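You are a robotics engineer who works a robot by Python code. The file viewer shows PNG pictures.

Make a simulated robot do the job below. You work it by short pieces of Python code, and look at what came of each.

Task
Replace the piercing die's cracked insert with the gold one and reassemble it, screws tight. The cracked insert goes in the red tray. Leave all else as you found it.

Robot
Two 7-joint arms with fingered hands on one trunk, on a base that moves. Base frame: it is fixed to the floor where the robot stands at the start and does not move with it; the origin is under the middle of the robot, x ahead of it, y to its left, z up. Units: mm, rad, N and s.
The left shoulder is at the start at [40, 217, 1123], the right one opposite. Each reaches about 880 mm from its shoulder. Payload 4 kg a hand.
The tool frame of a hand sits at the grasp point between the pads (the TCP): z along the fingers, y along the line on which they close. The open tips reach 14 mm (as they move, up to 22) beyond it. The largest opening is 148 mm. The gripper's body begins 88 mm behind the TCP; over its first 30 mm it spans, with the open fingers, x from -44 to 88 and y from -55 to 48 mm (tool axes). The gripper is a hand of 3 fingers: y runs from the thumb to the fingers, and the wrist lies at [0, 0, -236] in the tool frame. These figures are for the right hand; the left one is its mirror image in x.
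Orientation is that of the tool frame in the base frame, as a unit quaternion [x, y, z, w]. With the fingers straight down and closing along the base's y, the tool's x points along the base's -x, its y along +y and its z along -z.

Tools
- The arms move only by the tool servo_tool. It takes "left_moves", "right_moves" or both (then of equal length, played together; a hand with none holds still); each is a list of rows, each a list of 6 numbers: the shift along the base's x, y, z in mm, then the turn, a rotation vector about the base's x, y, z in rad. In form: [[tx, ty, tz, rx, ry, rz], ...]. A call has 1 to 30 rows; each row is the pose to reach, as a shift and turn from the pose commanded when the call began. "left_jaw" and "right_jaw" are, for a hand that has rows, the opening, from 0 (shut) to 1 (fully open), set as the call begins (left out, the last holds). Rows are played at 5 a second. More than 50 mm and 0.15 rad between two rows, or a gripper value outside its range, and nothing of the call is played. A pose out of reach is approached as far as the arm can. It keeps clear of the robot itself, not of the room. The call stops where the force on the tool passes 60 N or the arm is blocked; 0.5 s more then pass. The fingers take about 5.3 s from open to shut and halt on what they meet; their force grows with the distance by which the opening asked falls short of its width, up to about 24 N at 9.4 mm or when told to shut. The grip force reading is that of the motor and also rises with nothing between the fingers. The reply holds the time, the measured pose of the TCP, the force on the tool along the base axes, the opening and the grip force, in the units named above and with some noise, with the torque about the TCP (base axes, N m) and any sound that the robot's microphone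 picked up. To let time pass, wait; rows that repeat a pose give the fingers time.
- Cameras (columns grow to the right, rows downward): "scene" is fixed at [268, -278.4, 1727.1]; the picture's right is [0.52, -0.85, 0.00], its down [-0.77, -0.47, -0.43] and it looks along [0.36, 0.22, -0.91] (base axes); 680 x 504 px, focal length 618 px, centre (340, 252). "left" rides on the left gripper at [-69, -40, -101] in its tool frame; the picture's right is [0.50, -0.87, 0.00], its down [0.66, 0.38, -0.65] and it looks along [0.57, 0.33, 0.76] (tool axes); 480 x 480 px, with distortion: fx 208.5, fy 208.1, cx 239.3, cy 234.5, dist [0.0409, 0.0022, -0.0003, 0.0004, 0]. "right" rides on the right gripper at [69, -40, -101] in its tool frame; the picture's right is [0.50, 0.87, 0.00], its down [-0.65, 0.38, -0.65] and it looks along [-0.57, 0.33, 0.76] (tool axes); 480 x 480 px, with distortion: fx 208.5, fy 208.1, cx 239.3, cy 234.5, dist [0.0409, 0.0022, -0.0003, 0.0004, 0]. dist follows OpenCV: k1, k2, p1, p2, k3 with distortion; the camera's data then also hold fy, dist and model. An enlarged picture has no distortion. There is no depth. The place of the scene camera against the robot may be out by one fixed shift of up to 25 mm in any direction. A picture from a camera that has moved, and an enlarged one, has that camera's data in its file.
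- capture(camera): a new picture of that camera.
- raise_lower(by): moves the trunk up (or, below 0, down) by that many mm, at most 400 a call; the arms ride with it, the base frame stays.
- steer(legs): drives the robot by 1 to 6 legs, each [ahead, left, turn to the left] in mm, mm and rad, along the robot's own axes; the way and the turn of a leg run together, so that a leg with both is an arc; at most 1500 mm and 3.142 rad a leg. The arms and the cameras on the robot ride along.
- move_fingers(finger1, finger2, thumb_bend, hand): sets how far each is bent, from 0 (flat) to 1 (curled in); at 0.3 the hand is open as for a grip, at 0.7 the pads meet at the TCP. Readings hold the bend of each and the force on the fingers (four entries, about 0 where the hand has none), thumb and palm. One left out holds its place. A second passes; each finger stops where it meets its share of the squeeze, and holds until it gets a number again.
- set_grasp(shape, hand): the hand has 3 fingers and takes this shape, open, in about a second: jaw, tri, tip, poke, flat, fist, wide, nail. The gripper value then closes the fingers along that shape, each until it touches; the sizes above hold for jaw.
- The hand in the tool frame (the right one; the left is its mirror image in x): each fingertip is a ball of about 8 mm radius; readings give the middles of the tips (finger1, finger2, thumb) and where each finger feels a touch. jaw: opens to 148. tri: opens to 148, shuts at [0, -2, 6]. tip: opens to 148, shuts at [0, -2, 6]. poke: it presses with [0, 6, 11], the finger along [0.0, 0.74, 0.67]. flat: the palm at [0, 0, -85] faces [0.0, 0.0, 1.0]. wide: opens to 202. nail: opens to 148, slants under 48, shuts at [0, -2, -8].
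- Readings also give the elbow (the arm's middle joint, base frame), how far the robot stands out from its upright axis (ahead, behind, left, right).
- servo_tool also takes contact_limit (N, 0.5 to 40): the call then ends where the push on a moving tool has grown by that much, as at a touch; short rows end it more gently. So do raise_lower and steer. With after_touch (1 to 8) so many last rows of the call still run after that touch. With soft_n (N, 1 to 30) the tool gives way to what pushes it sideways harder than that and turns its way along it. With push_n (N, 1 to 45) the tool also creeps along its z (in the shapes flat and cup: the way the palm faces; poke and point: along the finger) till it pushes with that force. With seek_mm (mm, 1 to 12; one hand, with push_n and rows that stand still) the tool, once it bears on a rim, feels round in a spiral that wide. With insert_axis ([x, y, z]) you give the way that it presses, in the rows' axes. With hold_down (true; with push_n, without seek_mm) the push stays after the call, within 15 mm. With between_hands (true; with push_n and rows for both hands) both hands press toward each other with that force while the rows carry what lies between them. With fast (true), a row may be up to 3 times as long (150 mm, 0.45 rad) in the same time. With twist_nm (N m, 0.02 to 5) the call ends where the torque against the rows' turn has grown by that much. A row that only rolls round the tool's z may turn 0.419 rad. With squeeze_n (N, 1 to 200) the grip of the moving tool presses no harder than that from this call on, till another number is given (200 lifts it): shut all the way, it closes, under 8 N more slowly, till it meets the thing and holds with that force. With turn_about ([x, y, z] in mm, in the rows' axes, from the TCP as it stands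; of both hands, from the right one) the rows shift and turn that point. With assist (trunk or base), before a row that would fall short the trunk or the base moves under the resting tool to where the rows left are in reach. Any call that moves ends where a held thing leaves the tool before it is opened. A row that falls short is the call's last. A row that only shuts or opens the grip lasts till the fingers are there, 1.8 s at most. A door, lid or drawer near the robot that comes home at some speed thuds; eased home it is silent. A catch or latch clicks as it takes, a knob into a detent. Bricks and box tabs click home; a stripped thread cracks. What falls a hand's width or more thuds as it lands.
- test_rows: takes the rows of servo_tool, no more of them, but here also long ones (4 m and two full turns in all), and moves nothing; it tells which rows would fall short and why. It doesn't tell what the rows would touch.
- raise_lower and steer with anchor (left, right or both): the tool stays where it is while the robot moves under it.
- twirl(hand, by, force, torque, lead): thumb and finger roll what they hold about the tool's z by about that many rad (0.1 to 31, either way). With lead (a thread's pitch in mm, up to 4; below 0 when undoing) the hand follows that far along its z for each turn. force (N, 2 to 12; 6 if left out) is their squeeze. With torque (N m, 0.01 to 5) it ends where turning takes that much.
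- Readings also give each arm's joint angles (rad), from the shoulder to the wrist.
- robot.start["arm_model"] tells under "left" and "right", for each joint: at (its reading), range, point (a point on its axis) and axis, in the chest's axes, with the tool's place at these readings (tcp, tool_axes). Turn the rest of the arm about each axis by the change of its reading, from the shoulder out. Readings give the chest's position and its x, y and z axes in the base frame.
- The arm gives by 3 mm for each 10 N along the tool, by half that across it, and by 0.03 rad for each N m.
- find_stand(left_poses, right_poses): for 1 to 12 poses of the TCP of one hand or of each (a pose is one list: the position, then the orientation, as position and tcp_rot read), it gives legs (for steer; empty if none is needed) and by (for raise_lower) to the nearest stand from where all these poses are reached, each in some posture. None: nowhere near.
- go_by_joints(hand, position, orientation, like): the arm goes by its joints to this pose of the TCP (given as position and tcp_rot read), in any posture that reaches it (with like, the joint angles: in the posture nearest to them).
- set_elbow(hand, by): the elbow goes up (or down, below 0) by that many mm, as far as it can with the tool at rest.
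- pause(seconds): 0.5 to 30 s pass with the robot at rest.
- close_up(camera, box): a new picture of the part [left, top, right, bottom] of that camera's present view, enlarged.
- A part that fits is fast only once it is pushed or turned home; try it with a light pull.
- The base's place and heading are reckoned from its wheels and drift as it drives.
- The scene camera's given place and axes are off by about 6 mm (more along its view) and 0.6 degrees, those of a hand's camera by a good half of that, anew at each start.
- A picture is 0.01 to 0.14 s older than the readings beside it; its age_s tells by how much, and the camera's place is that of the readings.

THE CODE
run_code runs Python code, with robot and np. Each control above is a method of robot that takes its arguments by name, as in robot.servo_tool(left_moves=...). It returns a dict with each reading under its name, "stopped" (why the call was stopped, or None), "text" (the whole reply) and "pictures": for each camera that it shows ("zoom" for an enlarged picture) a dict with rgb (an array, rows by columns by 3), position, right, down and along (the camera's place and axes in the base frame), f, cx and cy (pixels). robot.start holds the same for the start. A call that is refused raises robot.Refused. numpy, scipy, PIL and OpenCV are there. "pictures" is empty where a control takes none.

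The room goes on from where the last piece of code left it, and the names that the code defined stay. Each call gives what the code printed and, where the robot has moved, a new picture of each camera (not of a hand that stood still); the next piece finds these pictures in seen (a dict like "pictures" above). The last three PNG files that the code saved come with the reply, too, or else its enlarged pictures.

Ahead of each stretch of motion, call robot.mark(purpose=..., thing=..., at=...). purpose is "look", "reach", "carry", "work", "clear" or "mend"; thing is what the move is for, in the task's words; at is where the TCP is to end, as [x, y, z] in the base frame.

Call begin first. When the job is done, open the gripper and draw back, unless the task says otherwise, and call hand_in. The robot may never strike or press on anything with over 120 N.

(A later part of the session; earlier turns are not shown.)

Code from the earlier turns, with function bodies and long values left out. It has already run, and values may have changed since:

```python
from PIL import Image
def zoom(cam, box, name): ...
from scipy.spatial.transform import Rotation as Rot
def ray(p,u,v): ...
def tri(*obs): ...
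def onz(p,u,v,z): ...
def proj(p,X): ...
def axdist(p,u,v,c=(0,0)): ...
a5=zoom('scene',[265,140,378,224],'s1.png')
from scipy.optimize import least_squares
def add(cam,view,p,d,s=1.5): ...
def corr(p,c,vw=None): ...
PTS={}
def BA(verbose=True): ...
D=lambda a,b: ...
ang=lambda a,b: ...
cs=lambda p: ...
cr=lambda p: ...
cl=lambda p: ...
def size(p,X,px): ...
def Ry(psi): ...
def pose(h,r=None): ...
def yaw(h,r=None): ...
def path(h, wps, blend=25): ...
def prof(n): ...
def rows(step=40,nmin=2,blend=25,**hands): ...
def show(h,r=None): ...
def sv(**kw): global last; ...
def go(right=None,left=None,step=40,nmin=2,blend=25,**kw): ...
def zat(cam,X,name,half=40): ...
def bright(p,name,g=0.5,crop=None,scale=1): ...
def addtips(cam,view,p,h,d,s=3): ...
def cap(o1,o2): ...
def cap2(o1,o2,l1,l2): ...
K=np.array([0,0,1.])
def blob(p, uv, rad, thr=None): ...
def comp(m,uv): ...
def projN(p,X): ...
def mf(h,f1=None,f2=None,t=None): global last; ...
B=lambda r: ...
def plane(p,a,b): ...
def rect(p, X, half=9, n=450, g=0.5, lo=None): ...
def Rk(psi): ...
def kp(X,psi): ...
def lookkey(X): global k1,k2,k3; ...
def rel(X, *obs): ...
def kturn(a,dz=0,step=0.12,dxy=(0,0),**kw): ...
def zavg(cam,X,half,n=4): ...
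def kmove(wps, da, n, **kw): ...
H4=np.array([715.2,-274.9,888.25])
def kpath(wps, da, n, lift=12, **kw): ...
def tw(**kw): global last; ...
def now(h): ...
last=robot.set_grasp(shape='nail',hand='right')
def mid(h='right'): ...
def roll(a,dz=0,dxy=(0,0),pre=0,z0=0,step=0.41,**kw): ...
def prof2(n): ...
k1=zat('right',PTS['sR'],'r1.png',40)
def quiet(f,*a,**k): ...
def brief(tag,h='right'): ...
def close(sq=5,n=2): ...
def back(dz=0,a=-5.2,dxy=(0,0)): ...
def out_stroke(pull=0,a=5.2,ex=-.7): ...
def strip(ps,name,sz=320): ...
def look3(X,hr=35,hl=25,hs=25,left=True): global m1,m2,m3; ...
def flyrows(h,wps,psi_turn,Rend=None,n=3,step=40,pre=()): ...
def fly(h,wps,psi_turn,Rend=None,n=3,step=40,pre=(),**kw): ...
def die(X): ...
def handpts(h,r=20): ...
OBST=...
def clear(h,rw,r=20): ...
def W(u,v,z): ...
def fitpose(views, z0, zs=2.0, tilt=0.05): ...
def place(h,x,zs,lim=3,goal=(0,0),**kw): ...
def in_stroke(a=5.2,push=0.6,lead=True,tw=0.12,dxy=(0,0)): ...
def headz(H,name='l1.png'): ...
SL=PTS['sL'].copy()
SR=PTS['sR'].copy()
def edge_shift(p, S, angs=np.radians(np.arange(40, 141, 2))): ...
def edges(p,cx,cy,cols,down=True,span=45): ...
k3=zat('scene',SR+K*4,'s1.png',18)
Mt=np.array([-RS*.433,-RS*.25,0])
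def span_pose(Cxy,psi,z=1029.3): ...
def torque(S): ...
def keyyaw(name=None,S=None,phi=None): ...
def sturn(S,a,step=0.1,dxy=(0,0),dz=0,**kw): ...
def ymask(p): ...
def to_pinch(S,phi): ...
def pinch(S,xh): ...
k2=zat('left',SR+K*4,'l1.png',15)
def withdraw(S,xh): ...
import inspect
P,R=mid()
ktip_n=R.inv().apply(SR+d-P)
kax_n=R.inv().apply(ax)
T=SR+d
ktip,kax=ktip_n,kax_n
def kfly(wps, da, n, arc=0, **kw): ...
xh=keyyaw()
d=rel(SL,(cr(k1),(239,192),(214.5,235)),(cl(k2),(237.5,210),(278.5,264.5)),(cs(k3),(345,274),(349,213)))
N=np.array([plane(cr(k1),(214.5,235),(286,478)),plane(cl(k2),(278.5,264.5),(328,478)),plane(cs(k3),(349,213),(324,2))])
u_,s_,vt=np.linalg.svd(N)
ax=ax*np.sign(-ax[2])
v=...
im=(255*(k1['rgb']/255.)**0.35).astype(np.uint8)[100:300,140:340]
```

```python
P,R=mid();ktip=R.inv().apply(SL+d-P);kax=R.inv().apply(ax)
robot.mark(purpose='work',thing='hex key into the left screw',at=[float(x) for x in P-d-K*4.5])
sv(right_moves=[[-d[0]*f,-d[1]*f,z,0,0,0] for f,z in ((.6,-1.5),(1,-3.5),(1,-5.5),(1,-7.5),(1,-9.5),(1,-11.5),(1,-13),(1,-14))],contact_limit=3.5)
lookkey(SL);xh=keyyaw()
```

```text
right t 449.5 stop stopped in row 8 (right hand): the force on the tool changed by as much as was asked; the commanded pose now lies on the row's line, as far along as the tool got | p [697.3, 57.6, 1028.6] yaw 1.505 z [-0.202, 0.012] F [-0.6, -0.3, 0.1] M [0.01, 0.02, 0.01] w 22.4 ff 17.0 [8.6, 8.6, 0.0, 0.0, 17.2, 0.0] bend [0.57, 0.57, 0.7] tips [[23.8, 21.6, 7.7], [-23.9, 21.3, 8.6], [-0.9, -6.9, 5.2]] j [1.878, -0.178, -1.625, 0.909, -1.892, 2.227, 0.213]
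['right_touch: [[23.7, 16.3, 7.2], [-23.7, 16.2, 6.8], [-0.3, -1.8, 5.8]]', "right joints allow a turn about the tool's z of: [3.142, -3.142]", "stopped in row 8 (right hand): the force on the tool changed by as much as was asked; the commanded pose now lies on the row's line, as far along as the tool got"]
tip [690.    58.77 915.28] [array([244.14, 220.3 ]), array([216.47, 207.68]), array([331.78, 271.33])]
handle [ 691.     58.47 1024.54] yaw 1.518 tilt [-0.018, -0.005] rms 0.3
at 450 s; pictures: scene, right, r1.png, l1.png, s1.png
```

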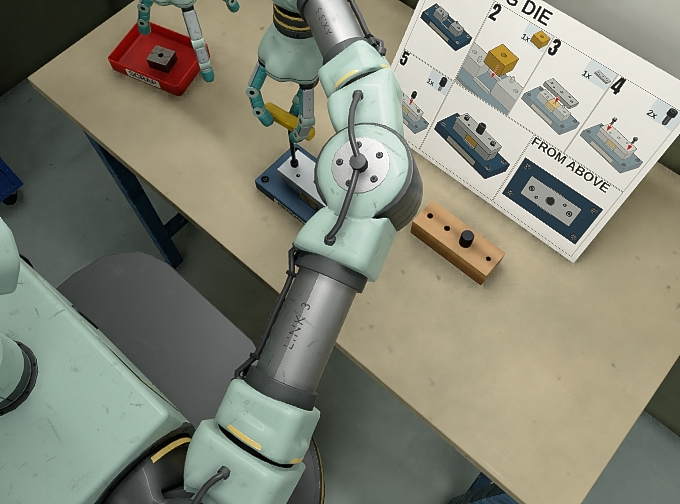

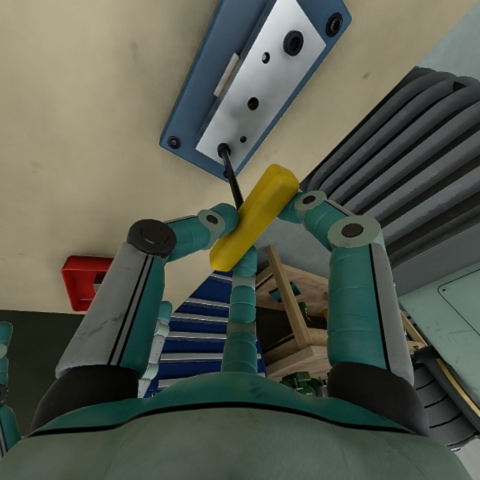

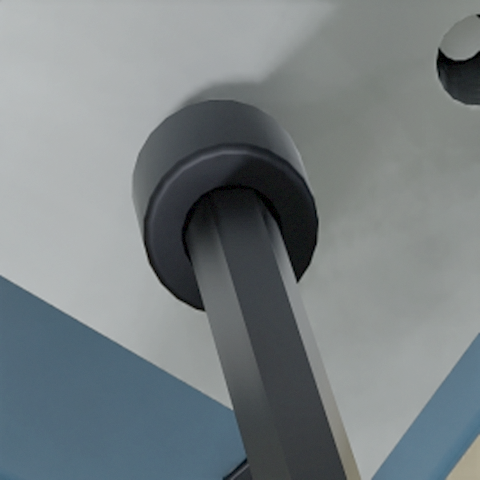

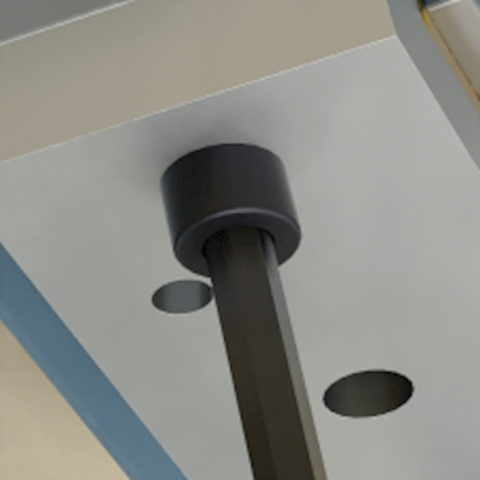

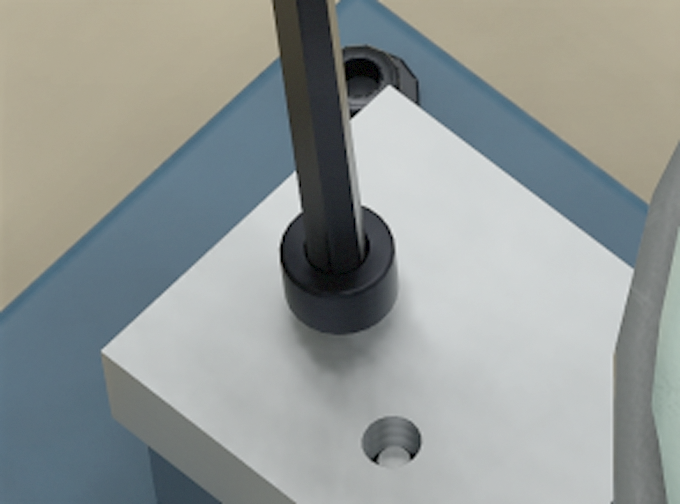

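```python
robot.mark(purpose='work',thing='left screw: tighten with the hex key',at=[float(x) for x in span_pose(SL,0.1)[0]])
quiet(mf,'right',B(37),B(37),B(37));brief('open');print(last['right_fingertips'])
xh=keyyaw('r2.png');print(Mt,span_pose(SL,xh[3]-0.33)[0])
```

```text
open t 450.5 p [ 698.3   58.1 1028.6] yaw 1.51 F [-0.11, 0.12, 0.24] M [0.0, 0.01, 0.01] w 49.1 [0.1, 0.1, 0.1, 0.0, 0.1, 0.1] touch None None 
[[32.7, 20.2, 5.4], [-32.0, 19.6, 7.1], [-0.2, -36.1, 4.4]]
handle [ 696.04   57.57 1024.78] yaw 1.526 tilt [-0.013, 0.021] rms 0.3
[-16.02  -9.25   0.  ] [ 676.34   46.75 1029.3 ]
at 451 s; pictures: scene, right, r2.png
```

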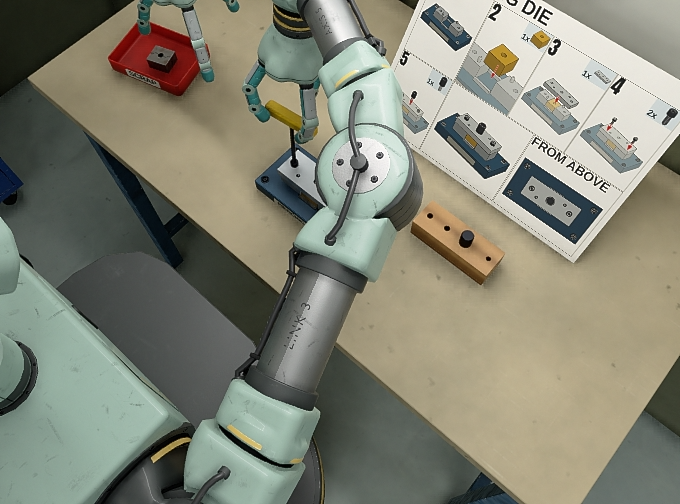

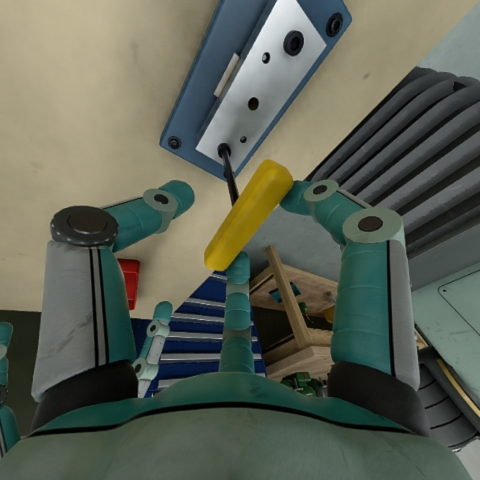

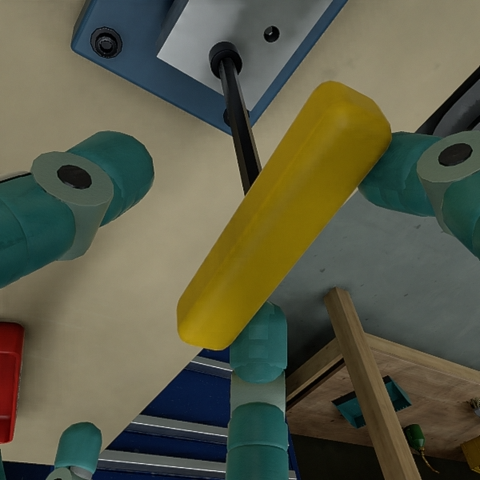

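```python
quiet(go,right=[span_pose(SL,xh[3]-0.33,1030)],step=30,nmin=5);brief('span')
sturn(SL,-0.6,step=0.09,twist_nm=0.6)
xh=keyyaw('r2.png')
```

```text
span t 452.2 p [ 676.8   47.3 1029.5] yaw 1.20 F [0.1, 0.6, 0.0] M [-0.01, -0.01, -0.01] w 49.7 [0.0, 0.1, 0.0, 0.1, 0.0, 0.0] touch None None 
turn t 454.0 p [ 671.9   57.1 1031.6] yaw 0.61 F [1.0, -1.2, 0.2] M [0.02, -0.07, 0.56] w 50.2 [0.0, 7.5, 0.0, 0.0, 8.5, 0.0] touch [None, [-42.2, 19.1, -0.6], [2.6, -34.2, 6.1]] None 
  torque 0.58 mid point off [-0.5  0.5] [[33.2, 18.5, 5.7], [-33.3, 20.7, 6.7], [0.2, -38.0, 6.1]] j7 1.463
handle [ 693.98   59.06 1022.19] yaw 1.206 tilt [0.022, 0.025] rms 1.1
at 454 s; pictures: scene, right, r2.png
```

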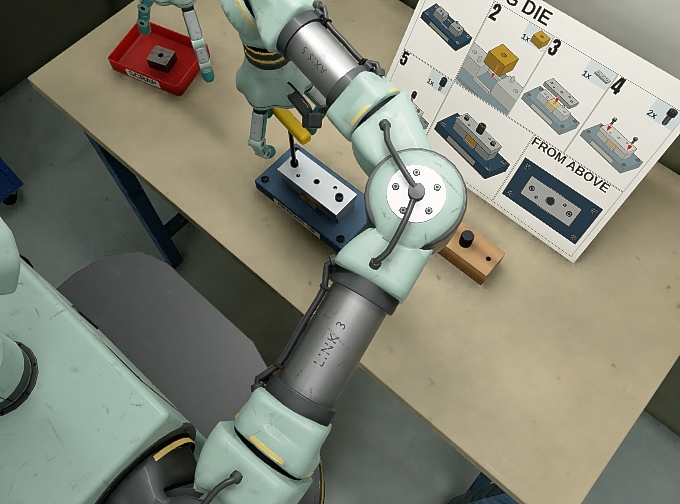

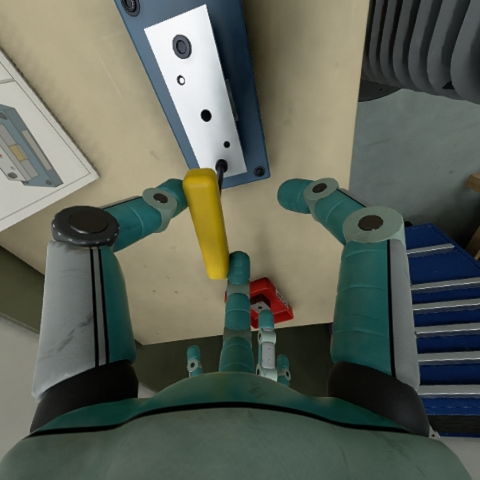

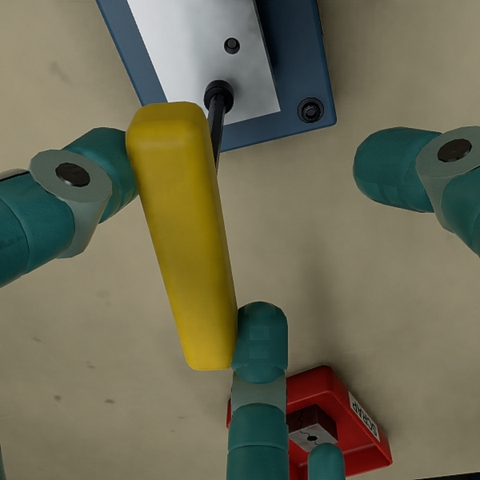

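```python
sturn(SL,-0.6,step=0.085,dz=-0.7,twist_nm=0.5)
xh=keyyaw('r2.png');print(last['stopped'],last.get('sound'))
```

```text
turn t 456.9 p [ 674.2   68.7 1030. ] yaw 0.02 F [4.3, 0.7, 3.4] M [-0.15, -0.1, 0.8] w 53.9 [0.1, 8.3, 0.1, 0.0, 11.1, 0.0] touch [None, [-40.6, 20.6, -2.7], [3.2, -38.1, 7.3]] None 
  torque 0.74 mid point off [-0.4  1.5] [[33.2, 18.5, 5.7], [-28.3, 20.0, 5.8], [-0.2, -41.8, 7.2]] j7 1.993
handle [ 690.8    56.56 1021.41] yaw 0.687 tilt [0.045, 0.009] rms 1.2
None None
at 457 s; pictures: scene, right, r2.png
```

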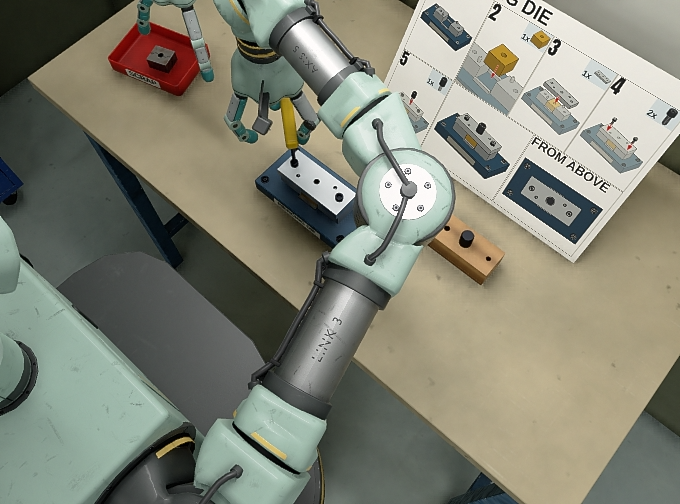

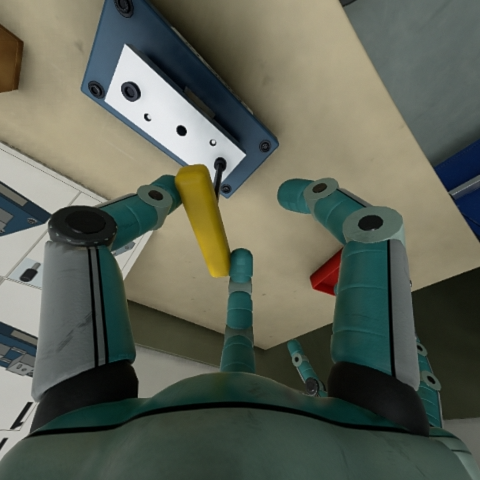

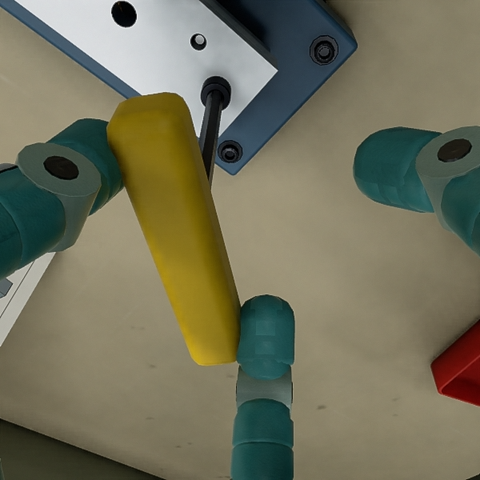

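```python
r=robot.capture(camera='right');print([k for k in r.keys()])
print(last['text'])
lookkey(SL)
```

```text
['stopped', 'text', 'taken', 'pictures']
time: 456.9
left_position: [759.2, 281.3, 1009.8]
left_tcp_rot: [-0.647, 0.763, -0.003, 0.0]
left_force: [-0.8, 0.1, 0.4]
left_moment: [-0.01, 0.0, -0.02]
left_gripper_width: 147.8
left_finger_force: 0.0
left_shape: jaw
left_bend: [0.3, 0.3, 0.3]
left_finger forces: [0.0, 0.0, 0.1, 0.0, 0.0, 0.1]
left_fingertips: [[-70.2, 41.0, 5.7], [70.9, 40.9, 6.2], [-0.4, -82.6, 6.1]]
left_joint angles: [1.861, 0.913, -1.599, 1.602, -2.162, 2.192, -0.056]
left_elbow: [557.8, 470.8, 1189.9]
right_position: [674.9, 68.6, 1029.0]
right_tcp_rot: [-0.01, 1.0, 0.0, 0.002]
right_force: [4.3, 0.7, 3.4]
right_moment: [-0.15, -0.1, 0.8]
right_gripper_width: 53.9
right_finger_force: 9.8
right_shape: fingers
right_bend: [0.54, 0.56, 0.53]
right_finger forces: [0.1, 8.3, 0.1, 0.0, 11.1, 0.0]
right_fingertips: [[33.2, 18.5, 5.7], [-28.3, 20.0, 5.8], [-0.2, -41.8, 7.2]]
right_touch: [-, [-40.6, 20.6, -2.7], [3.2, -38.1, 7.3]]
right_joint angles: [1.778, -0.093, -1.365, 1.306, -2.239, 2.258, 1.993]
right_elbow: [555.9, -179.3, 1198.9]
right joints allow a turn about the tool's z of: [1.222, -5.061]
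trunk travel left (down, up): [-291.0, 214.0]
robot x, y, heading: [200.7, 39.0, -0.175]
stands out: [603.0, 276.0, 558.0, 276.0]
chest position: [203.0, 43.0, 1120.1]
chest axes: [[0.9841, -0.1776, -0.005], [0.1776, 0.9841, -0.0023], [0.0054, 0.0014, 1.0]]
tip [676.47  52.87 916.54] [array([263.95,  27.75]), array([148.23, 279.93]), array([308.99, 374.67])]
at 457 s; pictures: r1.png, l1.png, s1.png
```

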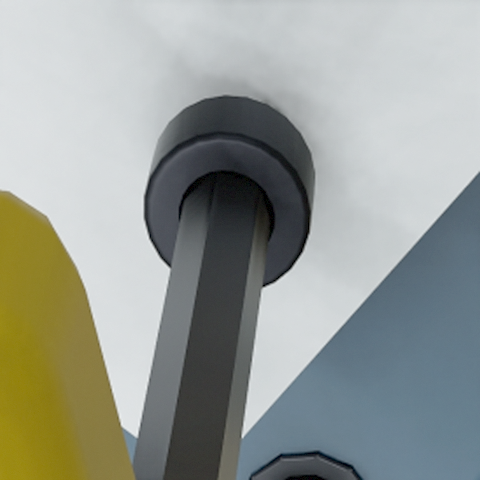

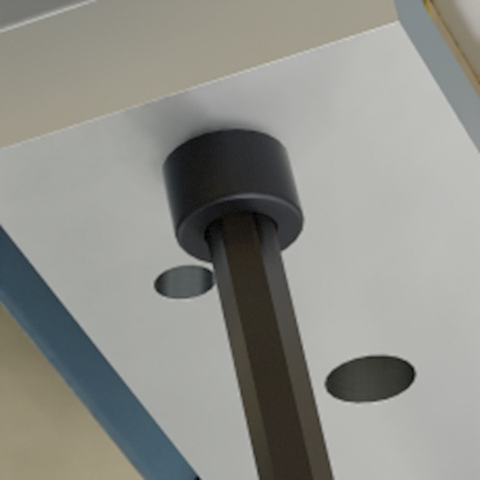

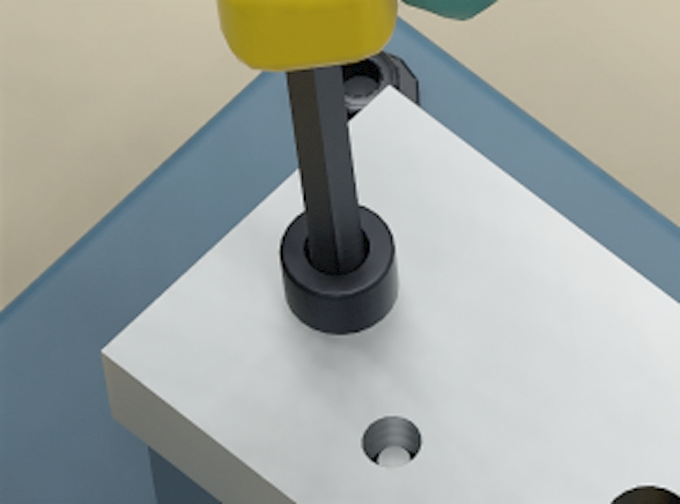

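```python
sturn(SL,-0.18,step=0.045,dxy=(1.0,0),dz=0.5,twist_nm=0.32)
xh=keyyaw('r2.png');print(last['stopped'],last.get('sound'))
```

```text
turn t 458.4 p [ 675.3   67.9 1029.8] yaw -0.03 F [-0.1, -2.8, 0.3] M [-0.1, -0.13, 0.8] w 50.7 [0.0, 10.2, 0.0, 0.0, 12.9, 0.0] touch [None, [-41.8, 21.8, -3.7], [3.3, -33.9, 6.0]] stopped in row 3 (right hand): the torque grew by the amount asked; the commanded pose is now the measured one ['stopped in row 3 (right hand): the torque grew by the amount asked; the commanded pose is now the measured one']
  torque 0.84 mid point off [ 0.3 -0.1] [[33.2, 18.5, 5.7], [-30.8, 22.7, 6.1], [0.2, -39.1, 6.4]] j7 2.035
handle [ 693.04   57.66 1020.59] yaw 0.601 tilt [0.037, -0.003] rms 1.1
stopped in row 3 (right hand): the torque grew by the amount asked; the commanded pose is now the measured one None
at 458 s; pictures: scene, right, r2.png
```

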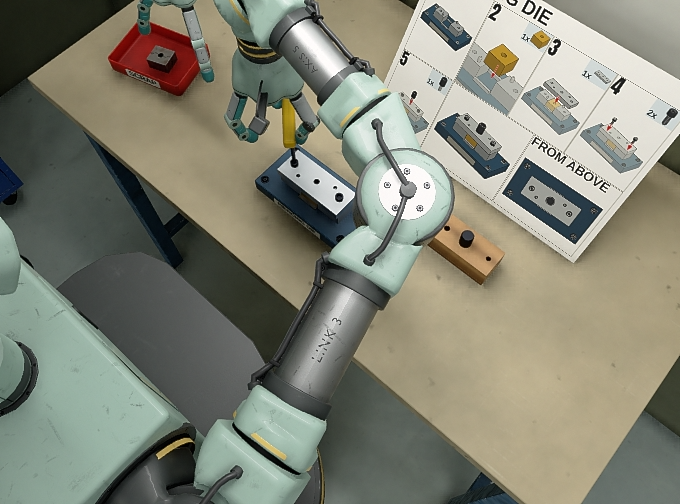

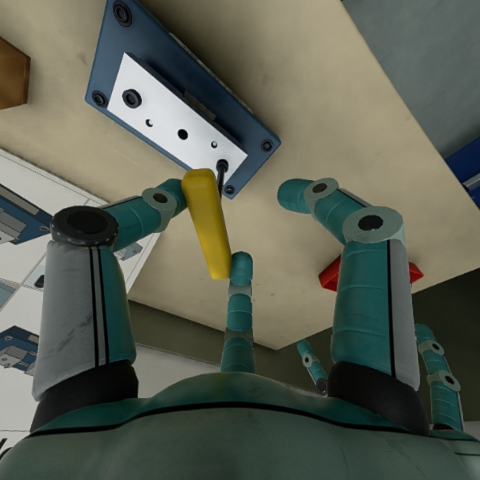

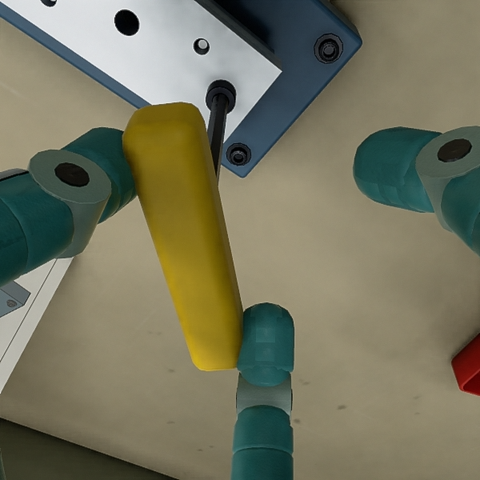

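```python
robot.mark(purpose='reach',thing='hex key',at=[float(SL[0]),float(SL[1]),1029.3])
to_pinch(SL,xh[3]+0.10)
xh=keyyaw('r2.png');print(last['right_fingertips'])
```

```text
set t 459.9 p [ 682.2   61.  1029.8] yaw 0.54 F [0.2, 0.0, -0.4] M [0.0, 0.0, -0.01] w 50.4 [0.1, 0.1, 0.0, 0.0, 0.1, 0.0] touch None stopped in row 6 (right hand): the held thing left the tool; the commanded pose is now the measured one ['stopped in row 6 (right hand): the held thing left the tool; the commanded pose is now the measured one']
handle [ 691.45   57.8  1023.5 ] yaw 0.717 tilt [-0.014, -0.006] rms 0.3
[[33.2, 18.5, 5.7], [-31.2, 19.3, 5.9], [0.2, -39.1, 6.4]]
at 460 s; pictures: scene, right, r2.png
```

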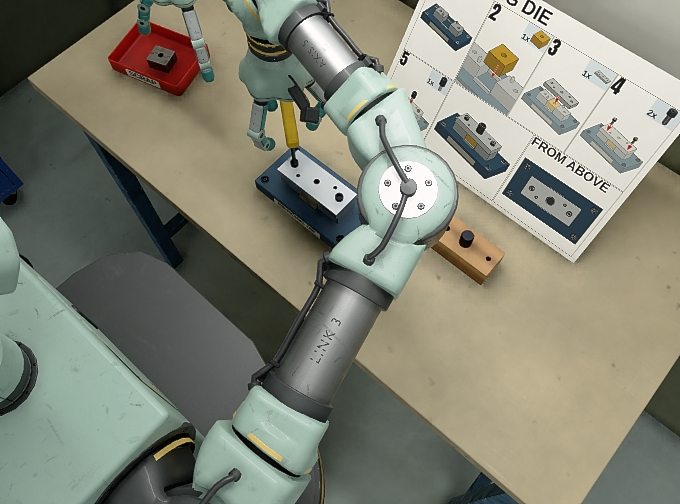

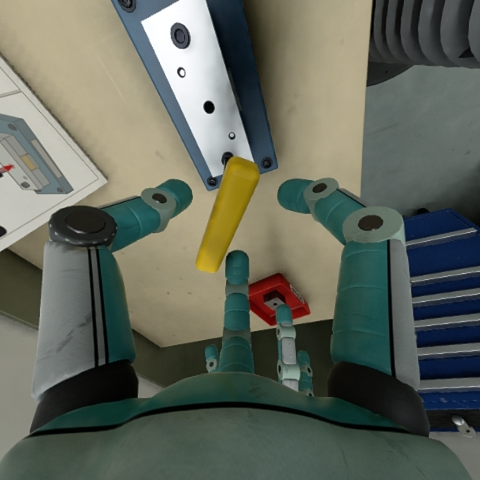

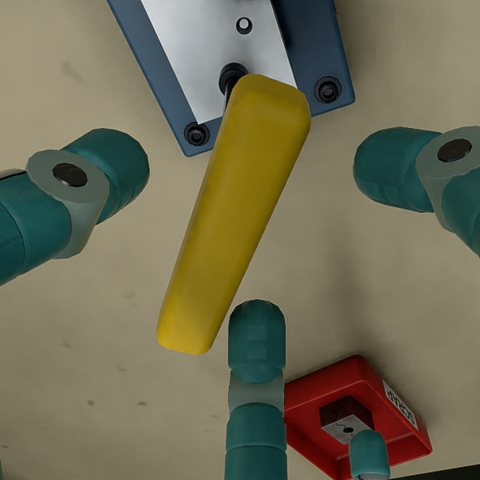

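```python
pinch(SL,xh)
quiet(mf,'right',B(24),B(24),B(8));brief('grip');print(last['right_fingertips'])
xh=keyyaw('r2.png')
```

```text
align t 460.8 p [ 691.2   58.3 1029.8] yaw 0.71 F [0.6, 0.1, 1.1] M [0.0, -0.02, 0.0] w 50.0 [0.0, 0.1, 0.0, 0.0, 0.1, 0.0] touch None None 
near t 461.6 p [ 691.2   58.4 1029.9] yaw 0.71 F [-0.23, 0.14, 0.17] M [0.03, 0.01, -0.02] w 34.5 [0.0, 0.0, 0.0, 0.0, 0.0, 0.1] touch None None 
[[33.2, 18.5, 5.7], [-32.5, 19.0, 6.1], [0.5, -19.0, 6.0]]
grip t 462.7 p [ 692.1   58.2 1030.4] yaw 0.71 F [0.13, 0.12, 1.91] M [0.07, 0.05, -0.01] w 22.0 [7.9, 8.8, 0.1, 0.0, 16.4, 0.0] touch [[23.6, 14.4, 7.3], [-24.5, 13.7, 7.2], [0.3, -3.9, 7.1]] None 
[[25.0, 19.6, 8.0], [-24.9, 19.4, 9.3], [0.1, -8.8, 7.4]]
handle [ 688.82   61.29 1023.9 ] yaw 0.717 tilt [-0.034, -0.005] rms 0.3
at 463 s; pictures: scene, right, r2.png
```

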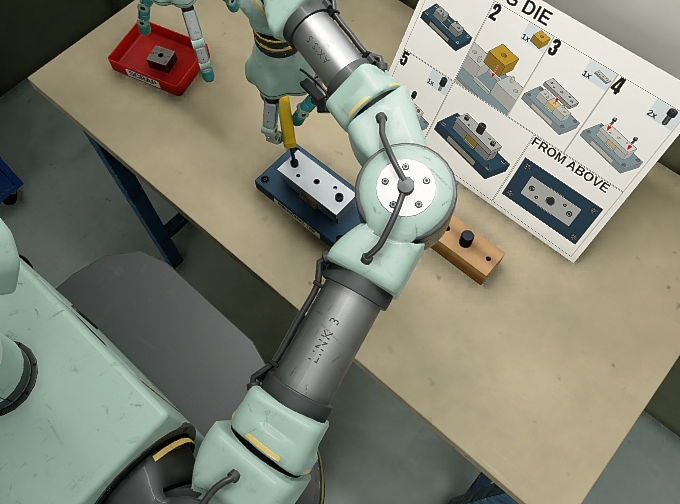

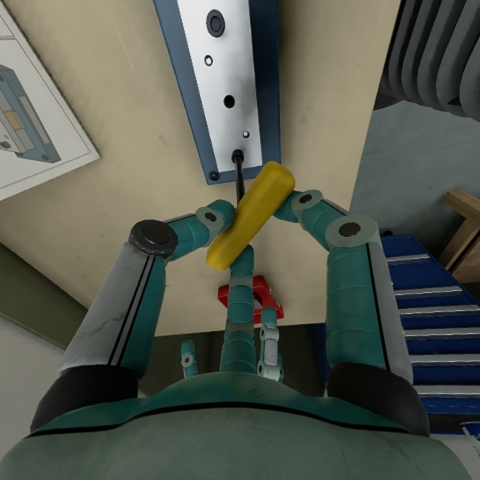

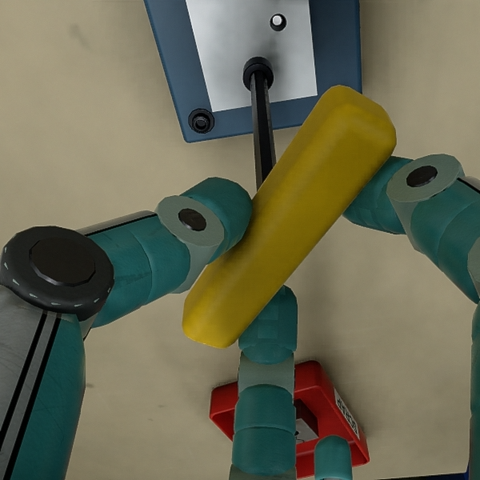

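```python
robot.mark(purpose='carry',thing='hex key back to its hole in the block',at=[714.7,-281.0,970.0])
withdraw(SL,xh)
lookkey(SL+K*6);xh=keyyaw()
```

```text
right t 463.7 stop None | p [693.8, 55.5, 1028.5] yaw 0.748 z [-0.103, 0.114] F [1.3, 0.0, 0.5] M [0.01, -0.05, -0.03] w 21.9 ff 18.1 [9.1, 9.0, 0.0, 0.0, 18.6, 0.0] bend [0.57, 0.56, 0.7] tips [[23.2, 21.3, 7.4], [-24.6, 19.3, 8.9], [-0.2, -7.8, 5.9]] j [1.787, -0.044, -1.424, 1.173, -2.012, 2.131, 1.182]
['right_touch: [[23.6, 15.7, 7.5], [-25.4, 14.7, 7.7], [0.2, -3.0, 6.9]]', "right joints allow a turn about the tool's z of: [2.269, -4.189]"]
right t 465.2 stop None | p [693.4, 54.5, 1045.5] yaw 0.746 z [-0.108, 0.118] F [-0.7, -0.8, -0.5] M [0.0, -0.02, 0.01] w 21.9 ff 17.4 [8.8, 8.7, 0.0, 0.0, 17.5, 0.1] bend [0.57, 0.56, 0.7] tips [[23.2, 21.3, 7.4], [-24.6, 19.3, 8.9], [-0.2, -7.8, 5.9]] j [1.82, -0.052, -1.424, 1.138, -1.993, 2.157, 1.152]
['right_touch: [[22.3, 16.2, 6.9], [-24.7, 15.2, 8.3], [0.4, -2.7, 7.7]]', "right joints allow a turn about the tool's z of: [2.269, -4.189]"]
tip [692.36  56.92 931.97] [array([222.32, 259.38]), array([275.74, 297.05]), array([354.1, 222.4])]
handle [ 689.21   59.73 1040.73] yaw 0.746 tilt [-0.041, 0.018] rms 0.5
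at 465 s; pictures: scene, right, r1.png, l1.png, s1.png
```

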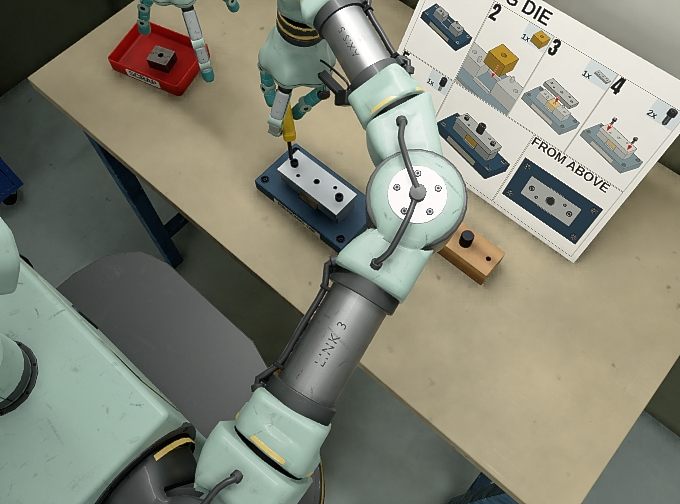

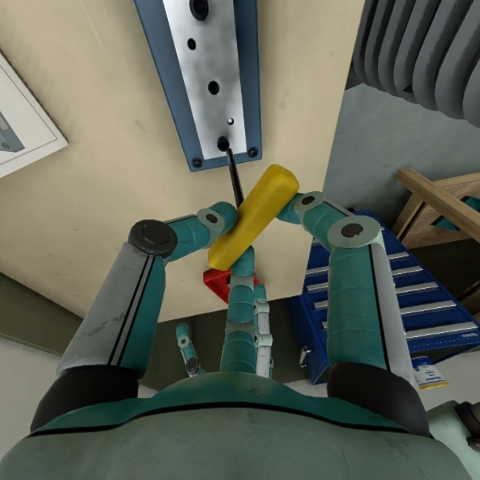

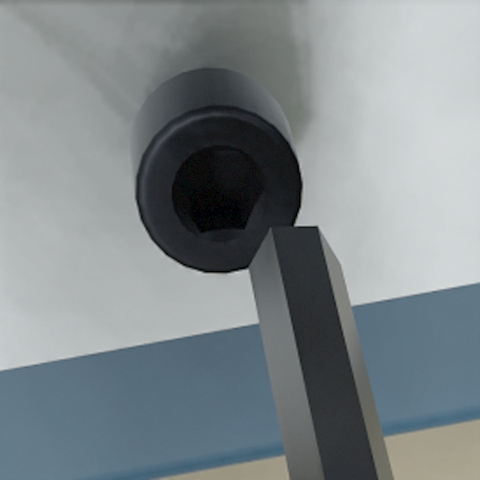

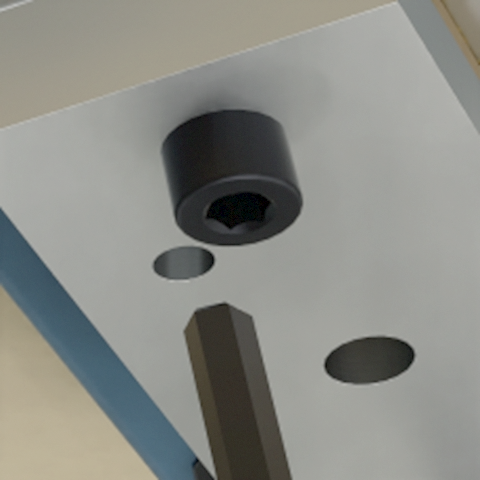

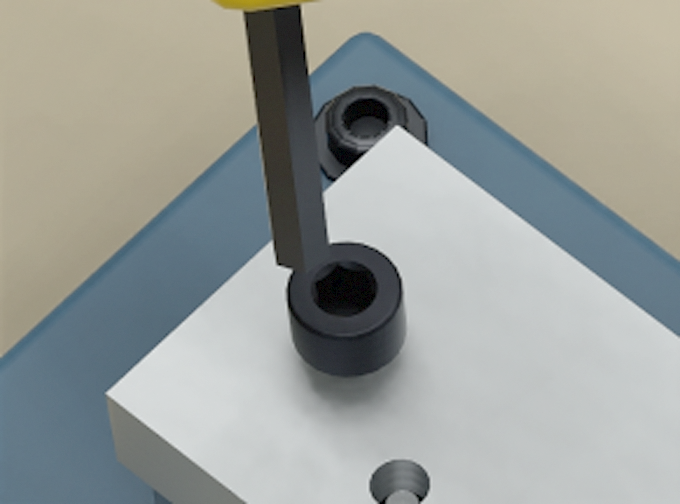

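```python
d=rel(SL,(cr(k1),(219,189),(296,265)),(cl(k2),(238.5,211),(218.5,325)),(cs(k3),(345,288),(302,246)))
N=np.array([plane(cr(k1),(296,265),(342,478)),plane(cl(k2),(218.5,325),(255,478)),plane(cs(k3),(302,246),(273,12))])
u_,s_,vt=np.linalg.svd(N);ax=vt[-1];ax=ax*np.sign(-ax[2]);print(s_,ax.round(4).tolist())
P,R=mid();ktip=R.inv().apply(SL+d-P);kax=R.inv().apply(ax);print(ktip,kax.round(3).tolist())
v=SL+d-xh[:3];print('axis from handle',(v/np.linalg.norm(v)).round(4).tolist(),np.linalg.norm(v))
O=onz(cr(k1),219,189,SL[2])
for p in [(199,229),(245,227),(264,186)]:
    v=onz(cr(k1),*p,SL[2]-0.5)-O;print('socket corner',np.arctan2(v[1],v[0])%(np.pi/3),np.linalg.norm(v))
zoom('scene',[380,0,680,270],'s1.png')
st=robot.start['pictures']['scene']['rgb'];Image.fromarray(st).save('s0.png')
print(PTS)
print(type(a5), a5['rgb'].shape if isinstance(a5,dict) else a5.shape)
Image.fromarray(a5['rgb'] if isinstance(a5,dict) else a5).save('s2.png')
```

```text
rel [-4.14  2.01 12.44] res [-0.9 -0.9 -1.6  0.3 -0.3 -1.4]
[1.65 0.53 0.  ] [-0.0181, -0.0096, -0.9998]
[  1.74  -9.47 113.15] [0.021, -0.156, 0.988]
axis from handle [-0.0234, 0.0052, -0.9997] 108.54048280406755
socket corner 0.792646059737219 3.696961422433324
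socket corner 0.7560099337927324 3.854584797197423
socket corner 0.701641251925921 3.5941919328378513
{'bfl': array([ 760.87, -154.55,  888.28]), 'bfr': array([ 736.59, -292.83,  888.28]), 'bnl': array([ 711.68, -145.91,  888.26]), 'bnlb': array([ 711.96, -146.26,  848.09]), 'bnr': array([ 687.68, -284.24,  888.32]), 'bnrb': array([ 688.73, -284.2 ,  848.08]), 'cfr': array([705.66, -75.44, 877.15]), 'cnl': array([660.56,  98.93, 877.18]), 'cnr': array([632.49, -62.64, 877.15]), 'dL': array([676.94,  42.36, 911.69]), 'dR': array([688.68, -18.77, 911.68]), 'g1': array([ 591.44, -276.4 ,  870.31]), 'g1b': array([ 591.33, -276.27,  848.1 ]), 'g2': array([ 617.92, -299.66,  870.29]), 'g3': array([ 591.9 , -329.12,  870.26]), 'g4': array([ 565.52, -305.67,  870.28]), 'g4b': array([ 565.41, -305.77,  848.09]), 'gh': array([ 591.56, -302.71,  870.28]), 'h1': array([ 733.61, -164.97,  888.29]), 'h2': array([ 727.81, -197.67,  888.33]), 'h3': array([ 721.58, -233.18,  888.3 ]), 'h4': array([ 714.36, -275.02,  888.31]), 'pfl': array([716.97,  68.99, 911.7 ]), 'pfr': array([695.57, -53.55, 911.66]), 'pnl': array([669.29,  76.89, 911.65]), 'pnr': array([648.5 , -45.45, 911.59]), 'punch': array([683.01,  11.83, 935.24]), 'sL': array([690.8 ,  58.28, 919.78]), 'sR': array([674.76, -34.63, 919.71]), 'tipr0_6.9': array([657.93,  32.28, 968.21]), 'tipr1_6.9': array([712.6 ,  22.73, 969.13]), 'tipr2_6.9': array([677.68, -20.02, 968.05]), 'ph': array([682.79,  11.83, 911.72]), 'pt4': array([681.66,  12.59, 992.49]), 'tipr1_23.1': array([ 756.59, -262.21,  994.86]), 'hR': array([674.67, -34.6 , 911.72]), 'pp': array([ 2513.25,  1260.83, -3135.54]), 'hL': array([690.74,  58.43, 911.69]), 'tipl1_194.2': array([636.44, -24.87, 929.89])}
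<class 'dict'> (504, 680, 3)
at 465 s; pictures: s1.png, s0.png, s2.png
```

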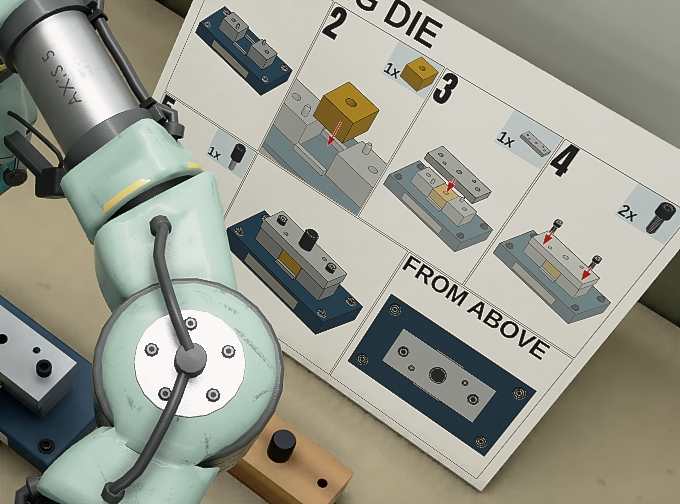

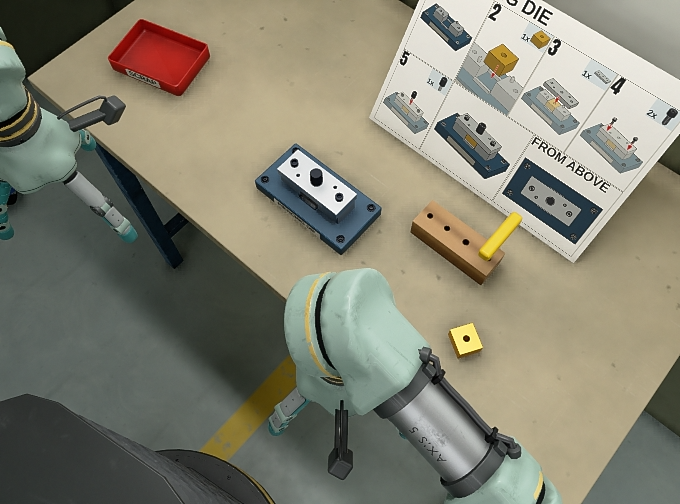

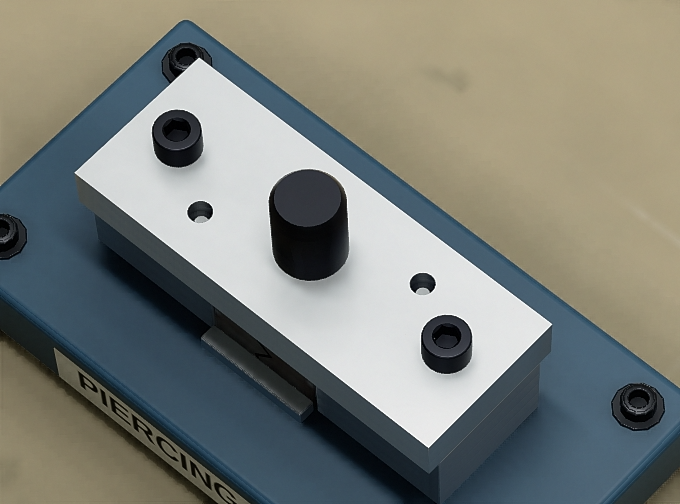

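```python
from math import comb
P,R=mid();T=P+R.apply(ktip)
wps=[[686,-40,975],[708,-283,965],H4+K*8]
C=[T]+[np.array(w,float) for w in wps];m=3
pp=np.array([sum(comb(m,i)*f**i*(1-f)**(m-i)*C[i] for i in range(m+1)) for f in prof(14)]);print(pp.round(0),np.linalg.norm(np.diff(pp,axis=0),axis=1).max())
ok=all(p[2]>925 for p in pp if np.linalg.norm(p[:2]-PTS['h3'][:2])<25)
if ok:
    kfly(wps,-0.17-0.746,14)
    k1=zat('right',H4+K*4,'r1.png',20);k3=zat('scene',H4+K*4,'s1.png',18);k2=zat('left',H4+K*4,'l1.png',15)
    bright(k1,'r1.png',.6);bright(k3,'s1.png',.6);bright(k2,'l1.png',.6)
    xh=keyyaw()
```

```text
[[ 687.   53.  935.]
 [ 687.   33.  942.]
 [ 688.    1.  949.]
 [ 690.  -36.  954.]
 [ 692.  -73.  957.]
 [ 695. -112.  958.]
 [ 698. -149.  956.]
 [ 701. -185.  952.]
 [ 705. -216.  945.]
 [ 708. -242.  936.]
 [ 711. -261.  925.]
 [ 713. -273.  911.]
 [ 715. -275.  900.]
 [ 715. -275.  896.]] 38.541268995530196
right t 469.2 stop None | p [712.9, -283.2, 1009.6] yaw -0.169 z [0.047, 0.15] F [0.2, -0.7, 0.2] M [-0.01, 0.0, 0.0] w 21.9 ff 17.3 [8.8, 8.6, 0.0, 0.0, 17.4, 0.1] bend [0.57, 0.56, 0.7] tips [[23.2, 21.3, 7.4], [-24.6, 19.3, 8.9], [-0.2, -7.8, 5.9]] j [1.716, 0.686, -1.408, 1.417, -2.126, 2.121, 1.604]
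['right_touch: [[22.9, 15.5, 6.5], [-24.9, 14.9, 7.8], [0.3, -3.7, 8.0]]', "right joints allow a turn about the tool's z of: [1.745, -4.712]"]
handle [ 713.93 -275.13 1005.33] yaw -0.178 tilt [0.002, 0.007] rms 0.4
at 469 s; pictures: scene, right, r1.png, s1.png, l1.png
```

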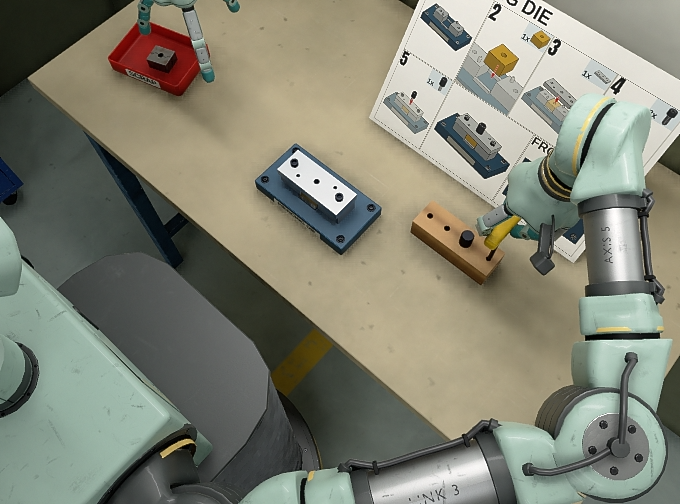

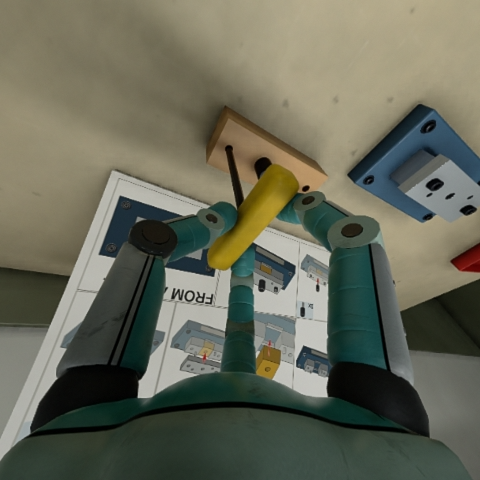

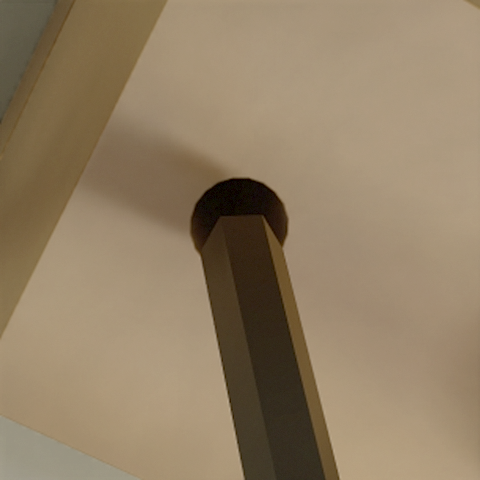

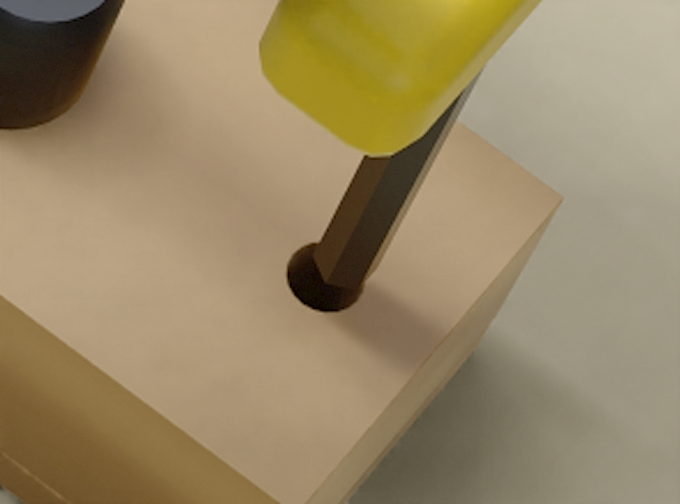

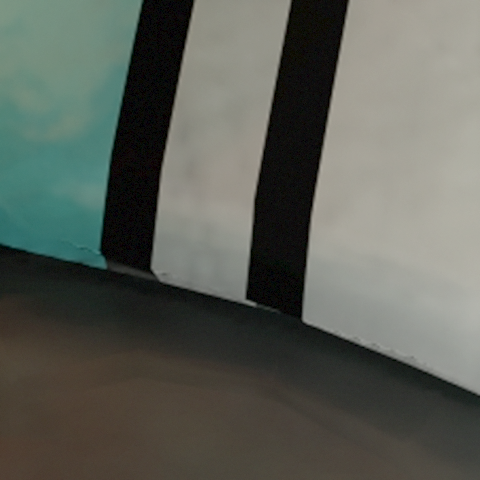

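```python
obs=((cr(k1),(239.5,225),(242,252)),(cs(k3),(325.5,277),(347,259.5)))
d=rel(H4,*obs)
P,R=mid();T=P+R.apply(ktip);print(T-H4)
for z in (7.5,8.3,9):
    f=lambda e:np.concatenate([proj(p,H4+np.r_[e,z])-proj(p,H4)-(np.array(b)-a) for p,a,b in obs])
    s=least_squares(f,np.zeros(2));print(z,s.x,s.fun.round(1))
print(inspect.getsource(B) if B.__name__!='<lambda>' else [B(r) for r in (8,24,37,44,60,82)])
```

```text
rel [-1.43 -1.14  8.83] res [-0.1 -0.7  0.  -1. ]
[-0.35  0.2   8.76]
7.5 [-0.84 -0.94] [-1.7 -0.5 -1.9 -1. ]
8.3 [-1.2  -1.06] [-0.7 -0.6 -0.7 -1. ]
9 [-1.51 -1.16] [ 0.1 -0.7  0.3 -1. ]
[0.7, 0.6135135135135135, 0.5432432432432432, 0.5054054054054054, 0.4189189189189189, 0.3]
at 469 s; pictures: none, as the robot has not moved
```

```python
sv(right_moves=[[1.25*f,1.0*f,z,0,0,0] for f,z in ((.6,-2),(1,-5),(1,-7.5),(1,-10),(1,-13),(1,-18),(1,-23),(1,-28),(1,-33),(1,-37),(1,-39.5),(1,-41),(1,-42.5))],contact_limit=3)
k1=zat('right',H4,'r1.png',30);k3=zat('scene',H4+K*20,'s1.png',40);xh=keyyaw()
print(len(OBST),OBST[:3],OBST[-3:])
```

```text
right t 472.5 stop stopped in row 13 (right hand): the force on the tool changed by as much as was asked; the commanded pose now lies on the row's line, as far along as the tool got | p [714.7, -280.8, 970.9] yaw -0.169 z [0.047, 0.152] F [-0.5, 0.6, 1.7] M [0.02, -0.02, -0.02] w 21.9 ff 17.1 [8.7, 8.7, 0.0, 0.0, 17.4, 0.0] bend [0.57, 0.56, 0.7] tips [[23.2, 21.3, 7.4], [-24.6, 19.3, 8.9], [-0.2, -7.8, 5.9]] j [1.632, 0.695, -1.393, 1.449, -2.138, 2.046, 1.651]
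['right_touch: [[22.6, 16.5, 6.8], [-25.0, 15.3, 8.0], [0.7, -3.1, 7.4]]', "right joints allow a turn about the tool's z of: [1.745, -4.712]", "stopped in row 13 (right hand): the force on the tool changed by as much as was asked; the commanded pose now lies on the row's line, as far along as the tool got"]
handle [ 716.28 -272.91  965.95] yaw -0.188 tilt [0.004, 0.006] rms 0.4
15 [(array([ 679.33, -269.27,  965.  ]), 12), (array([ 691.15, -271.32,  965.  ]), 12), (array([ 702.98, -273.36,  965.  ]), 12)] [(array([ 714.8, -275.4,  940. ]), 4), (array([ 714.8, -275.4,  950. ]), 4), (array([ 721.5, -233.3,  903. ]), 14)]
at 473 s; pictures: scene, right, r1.png, s1.png
```

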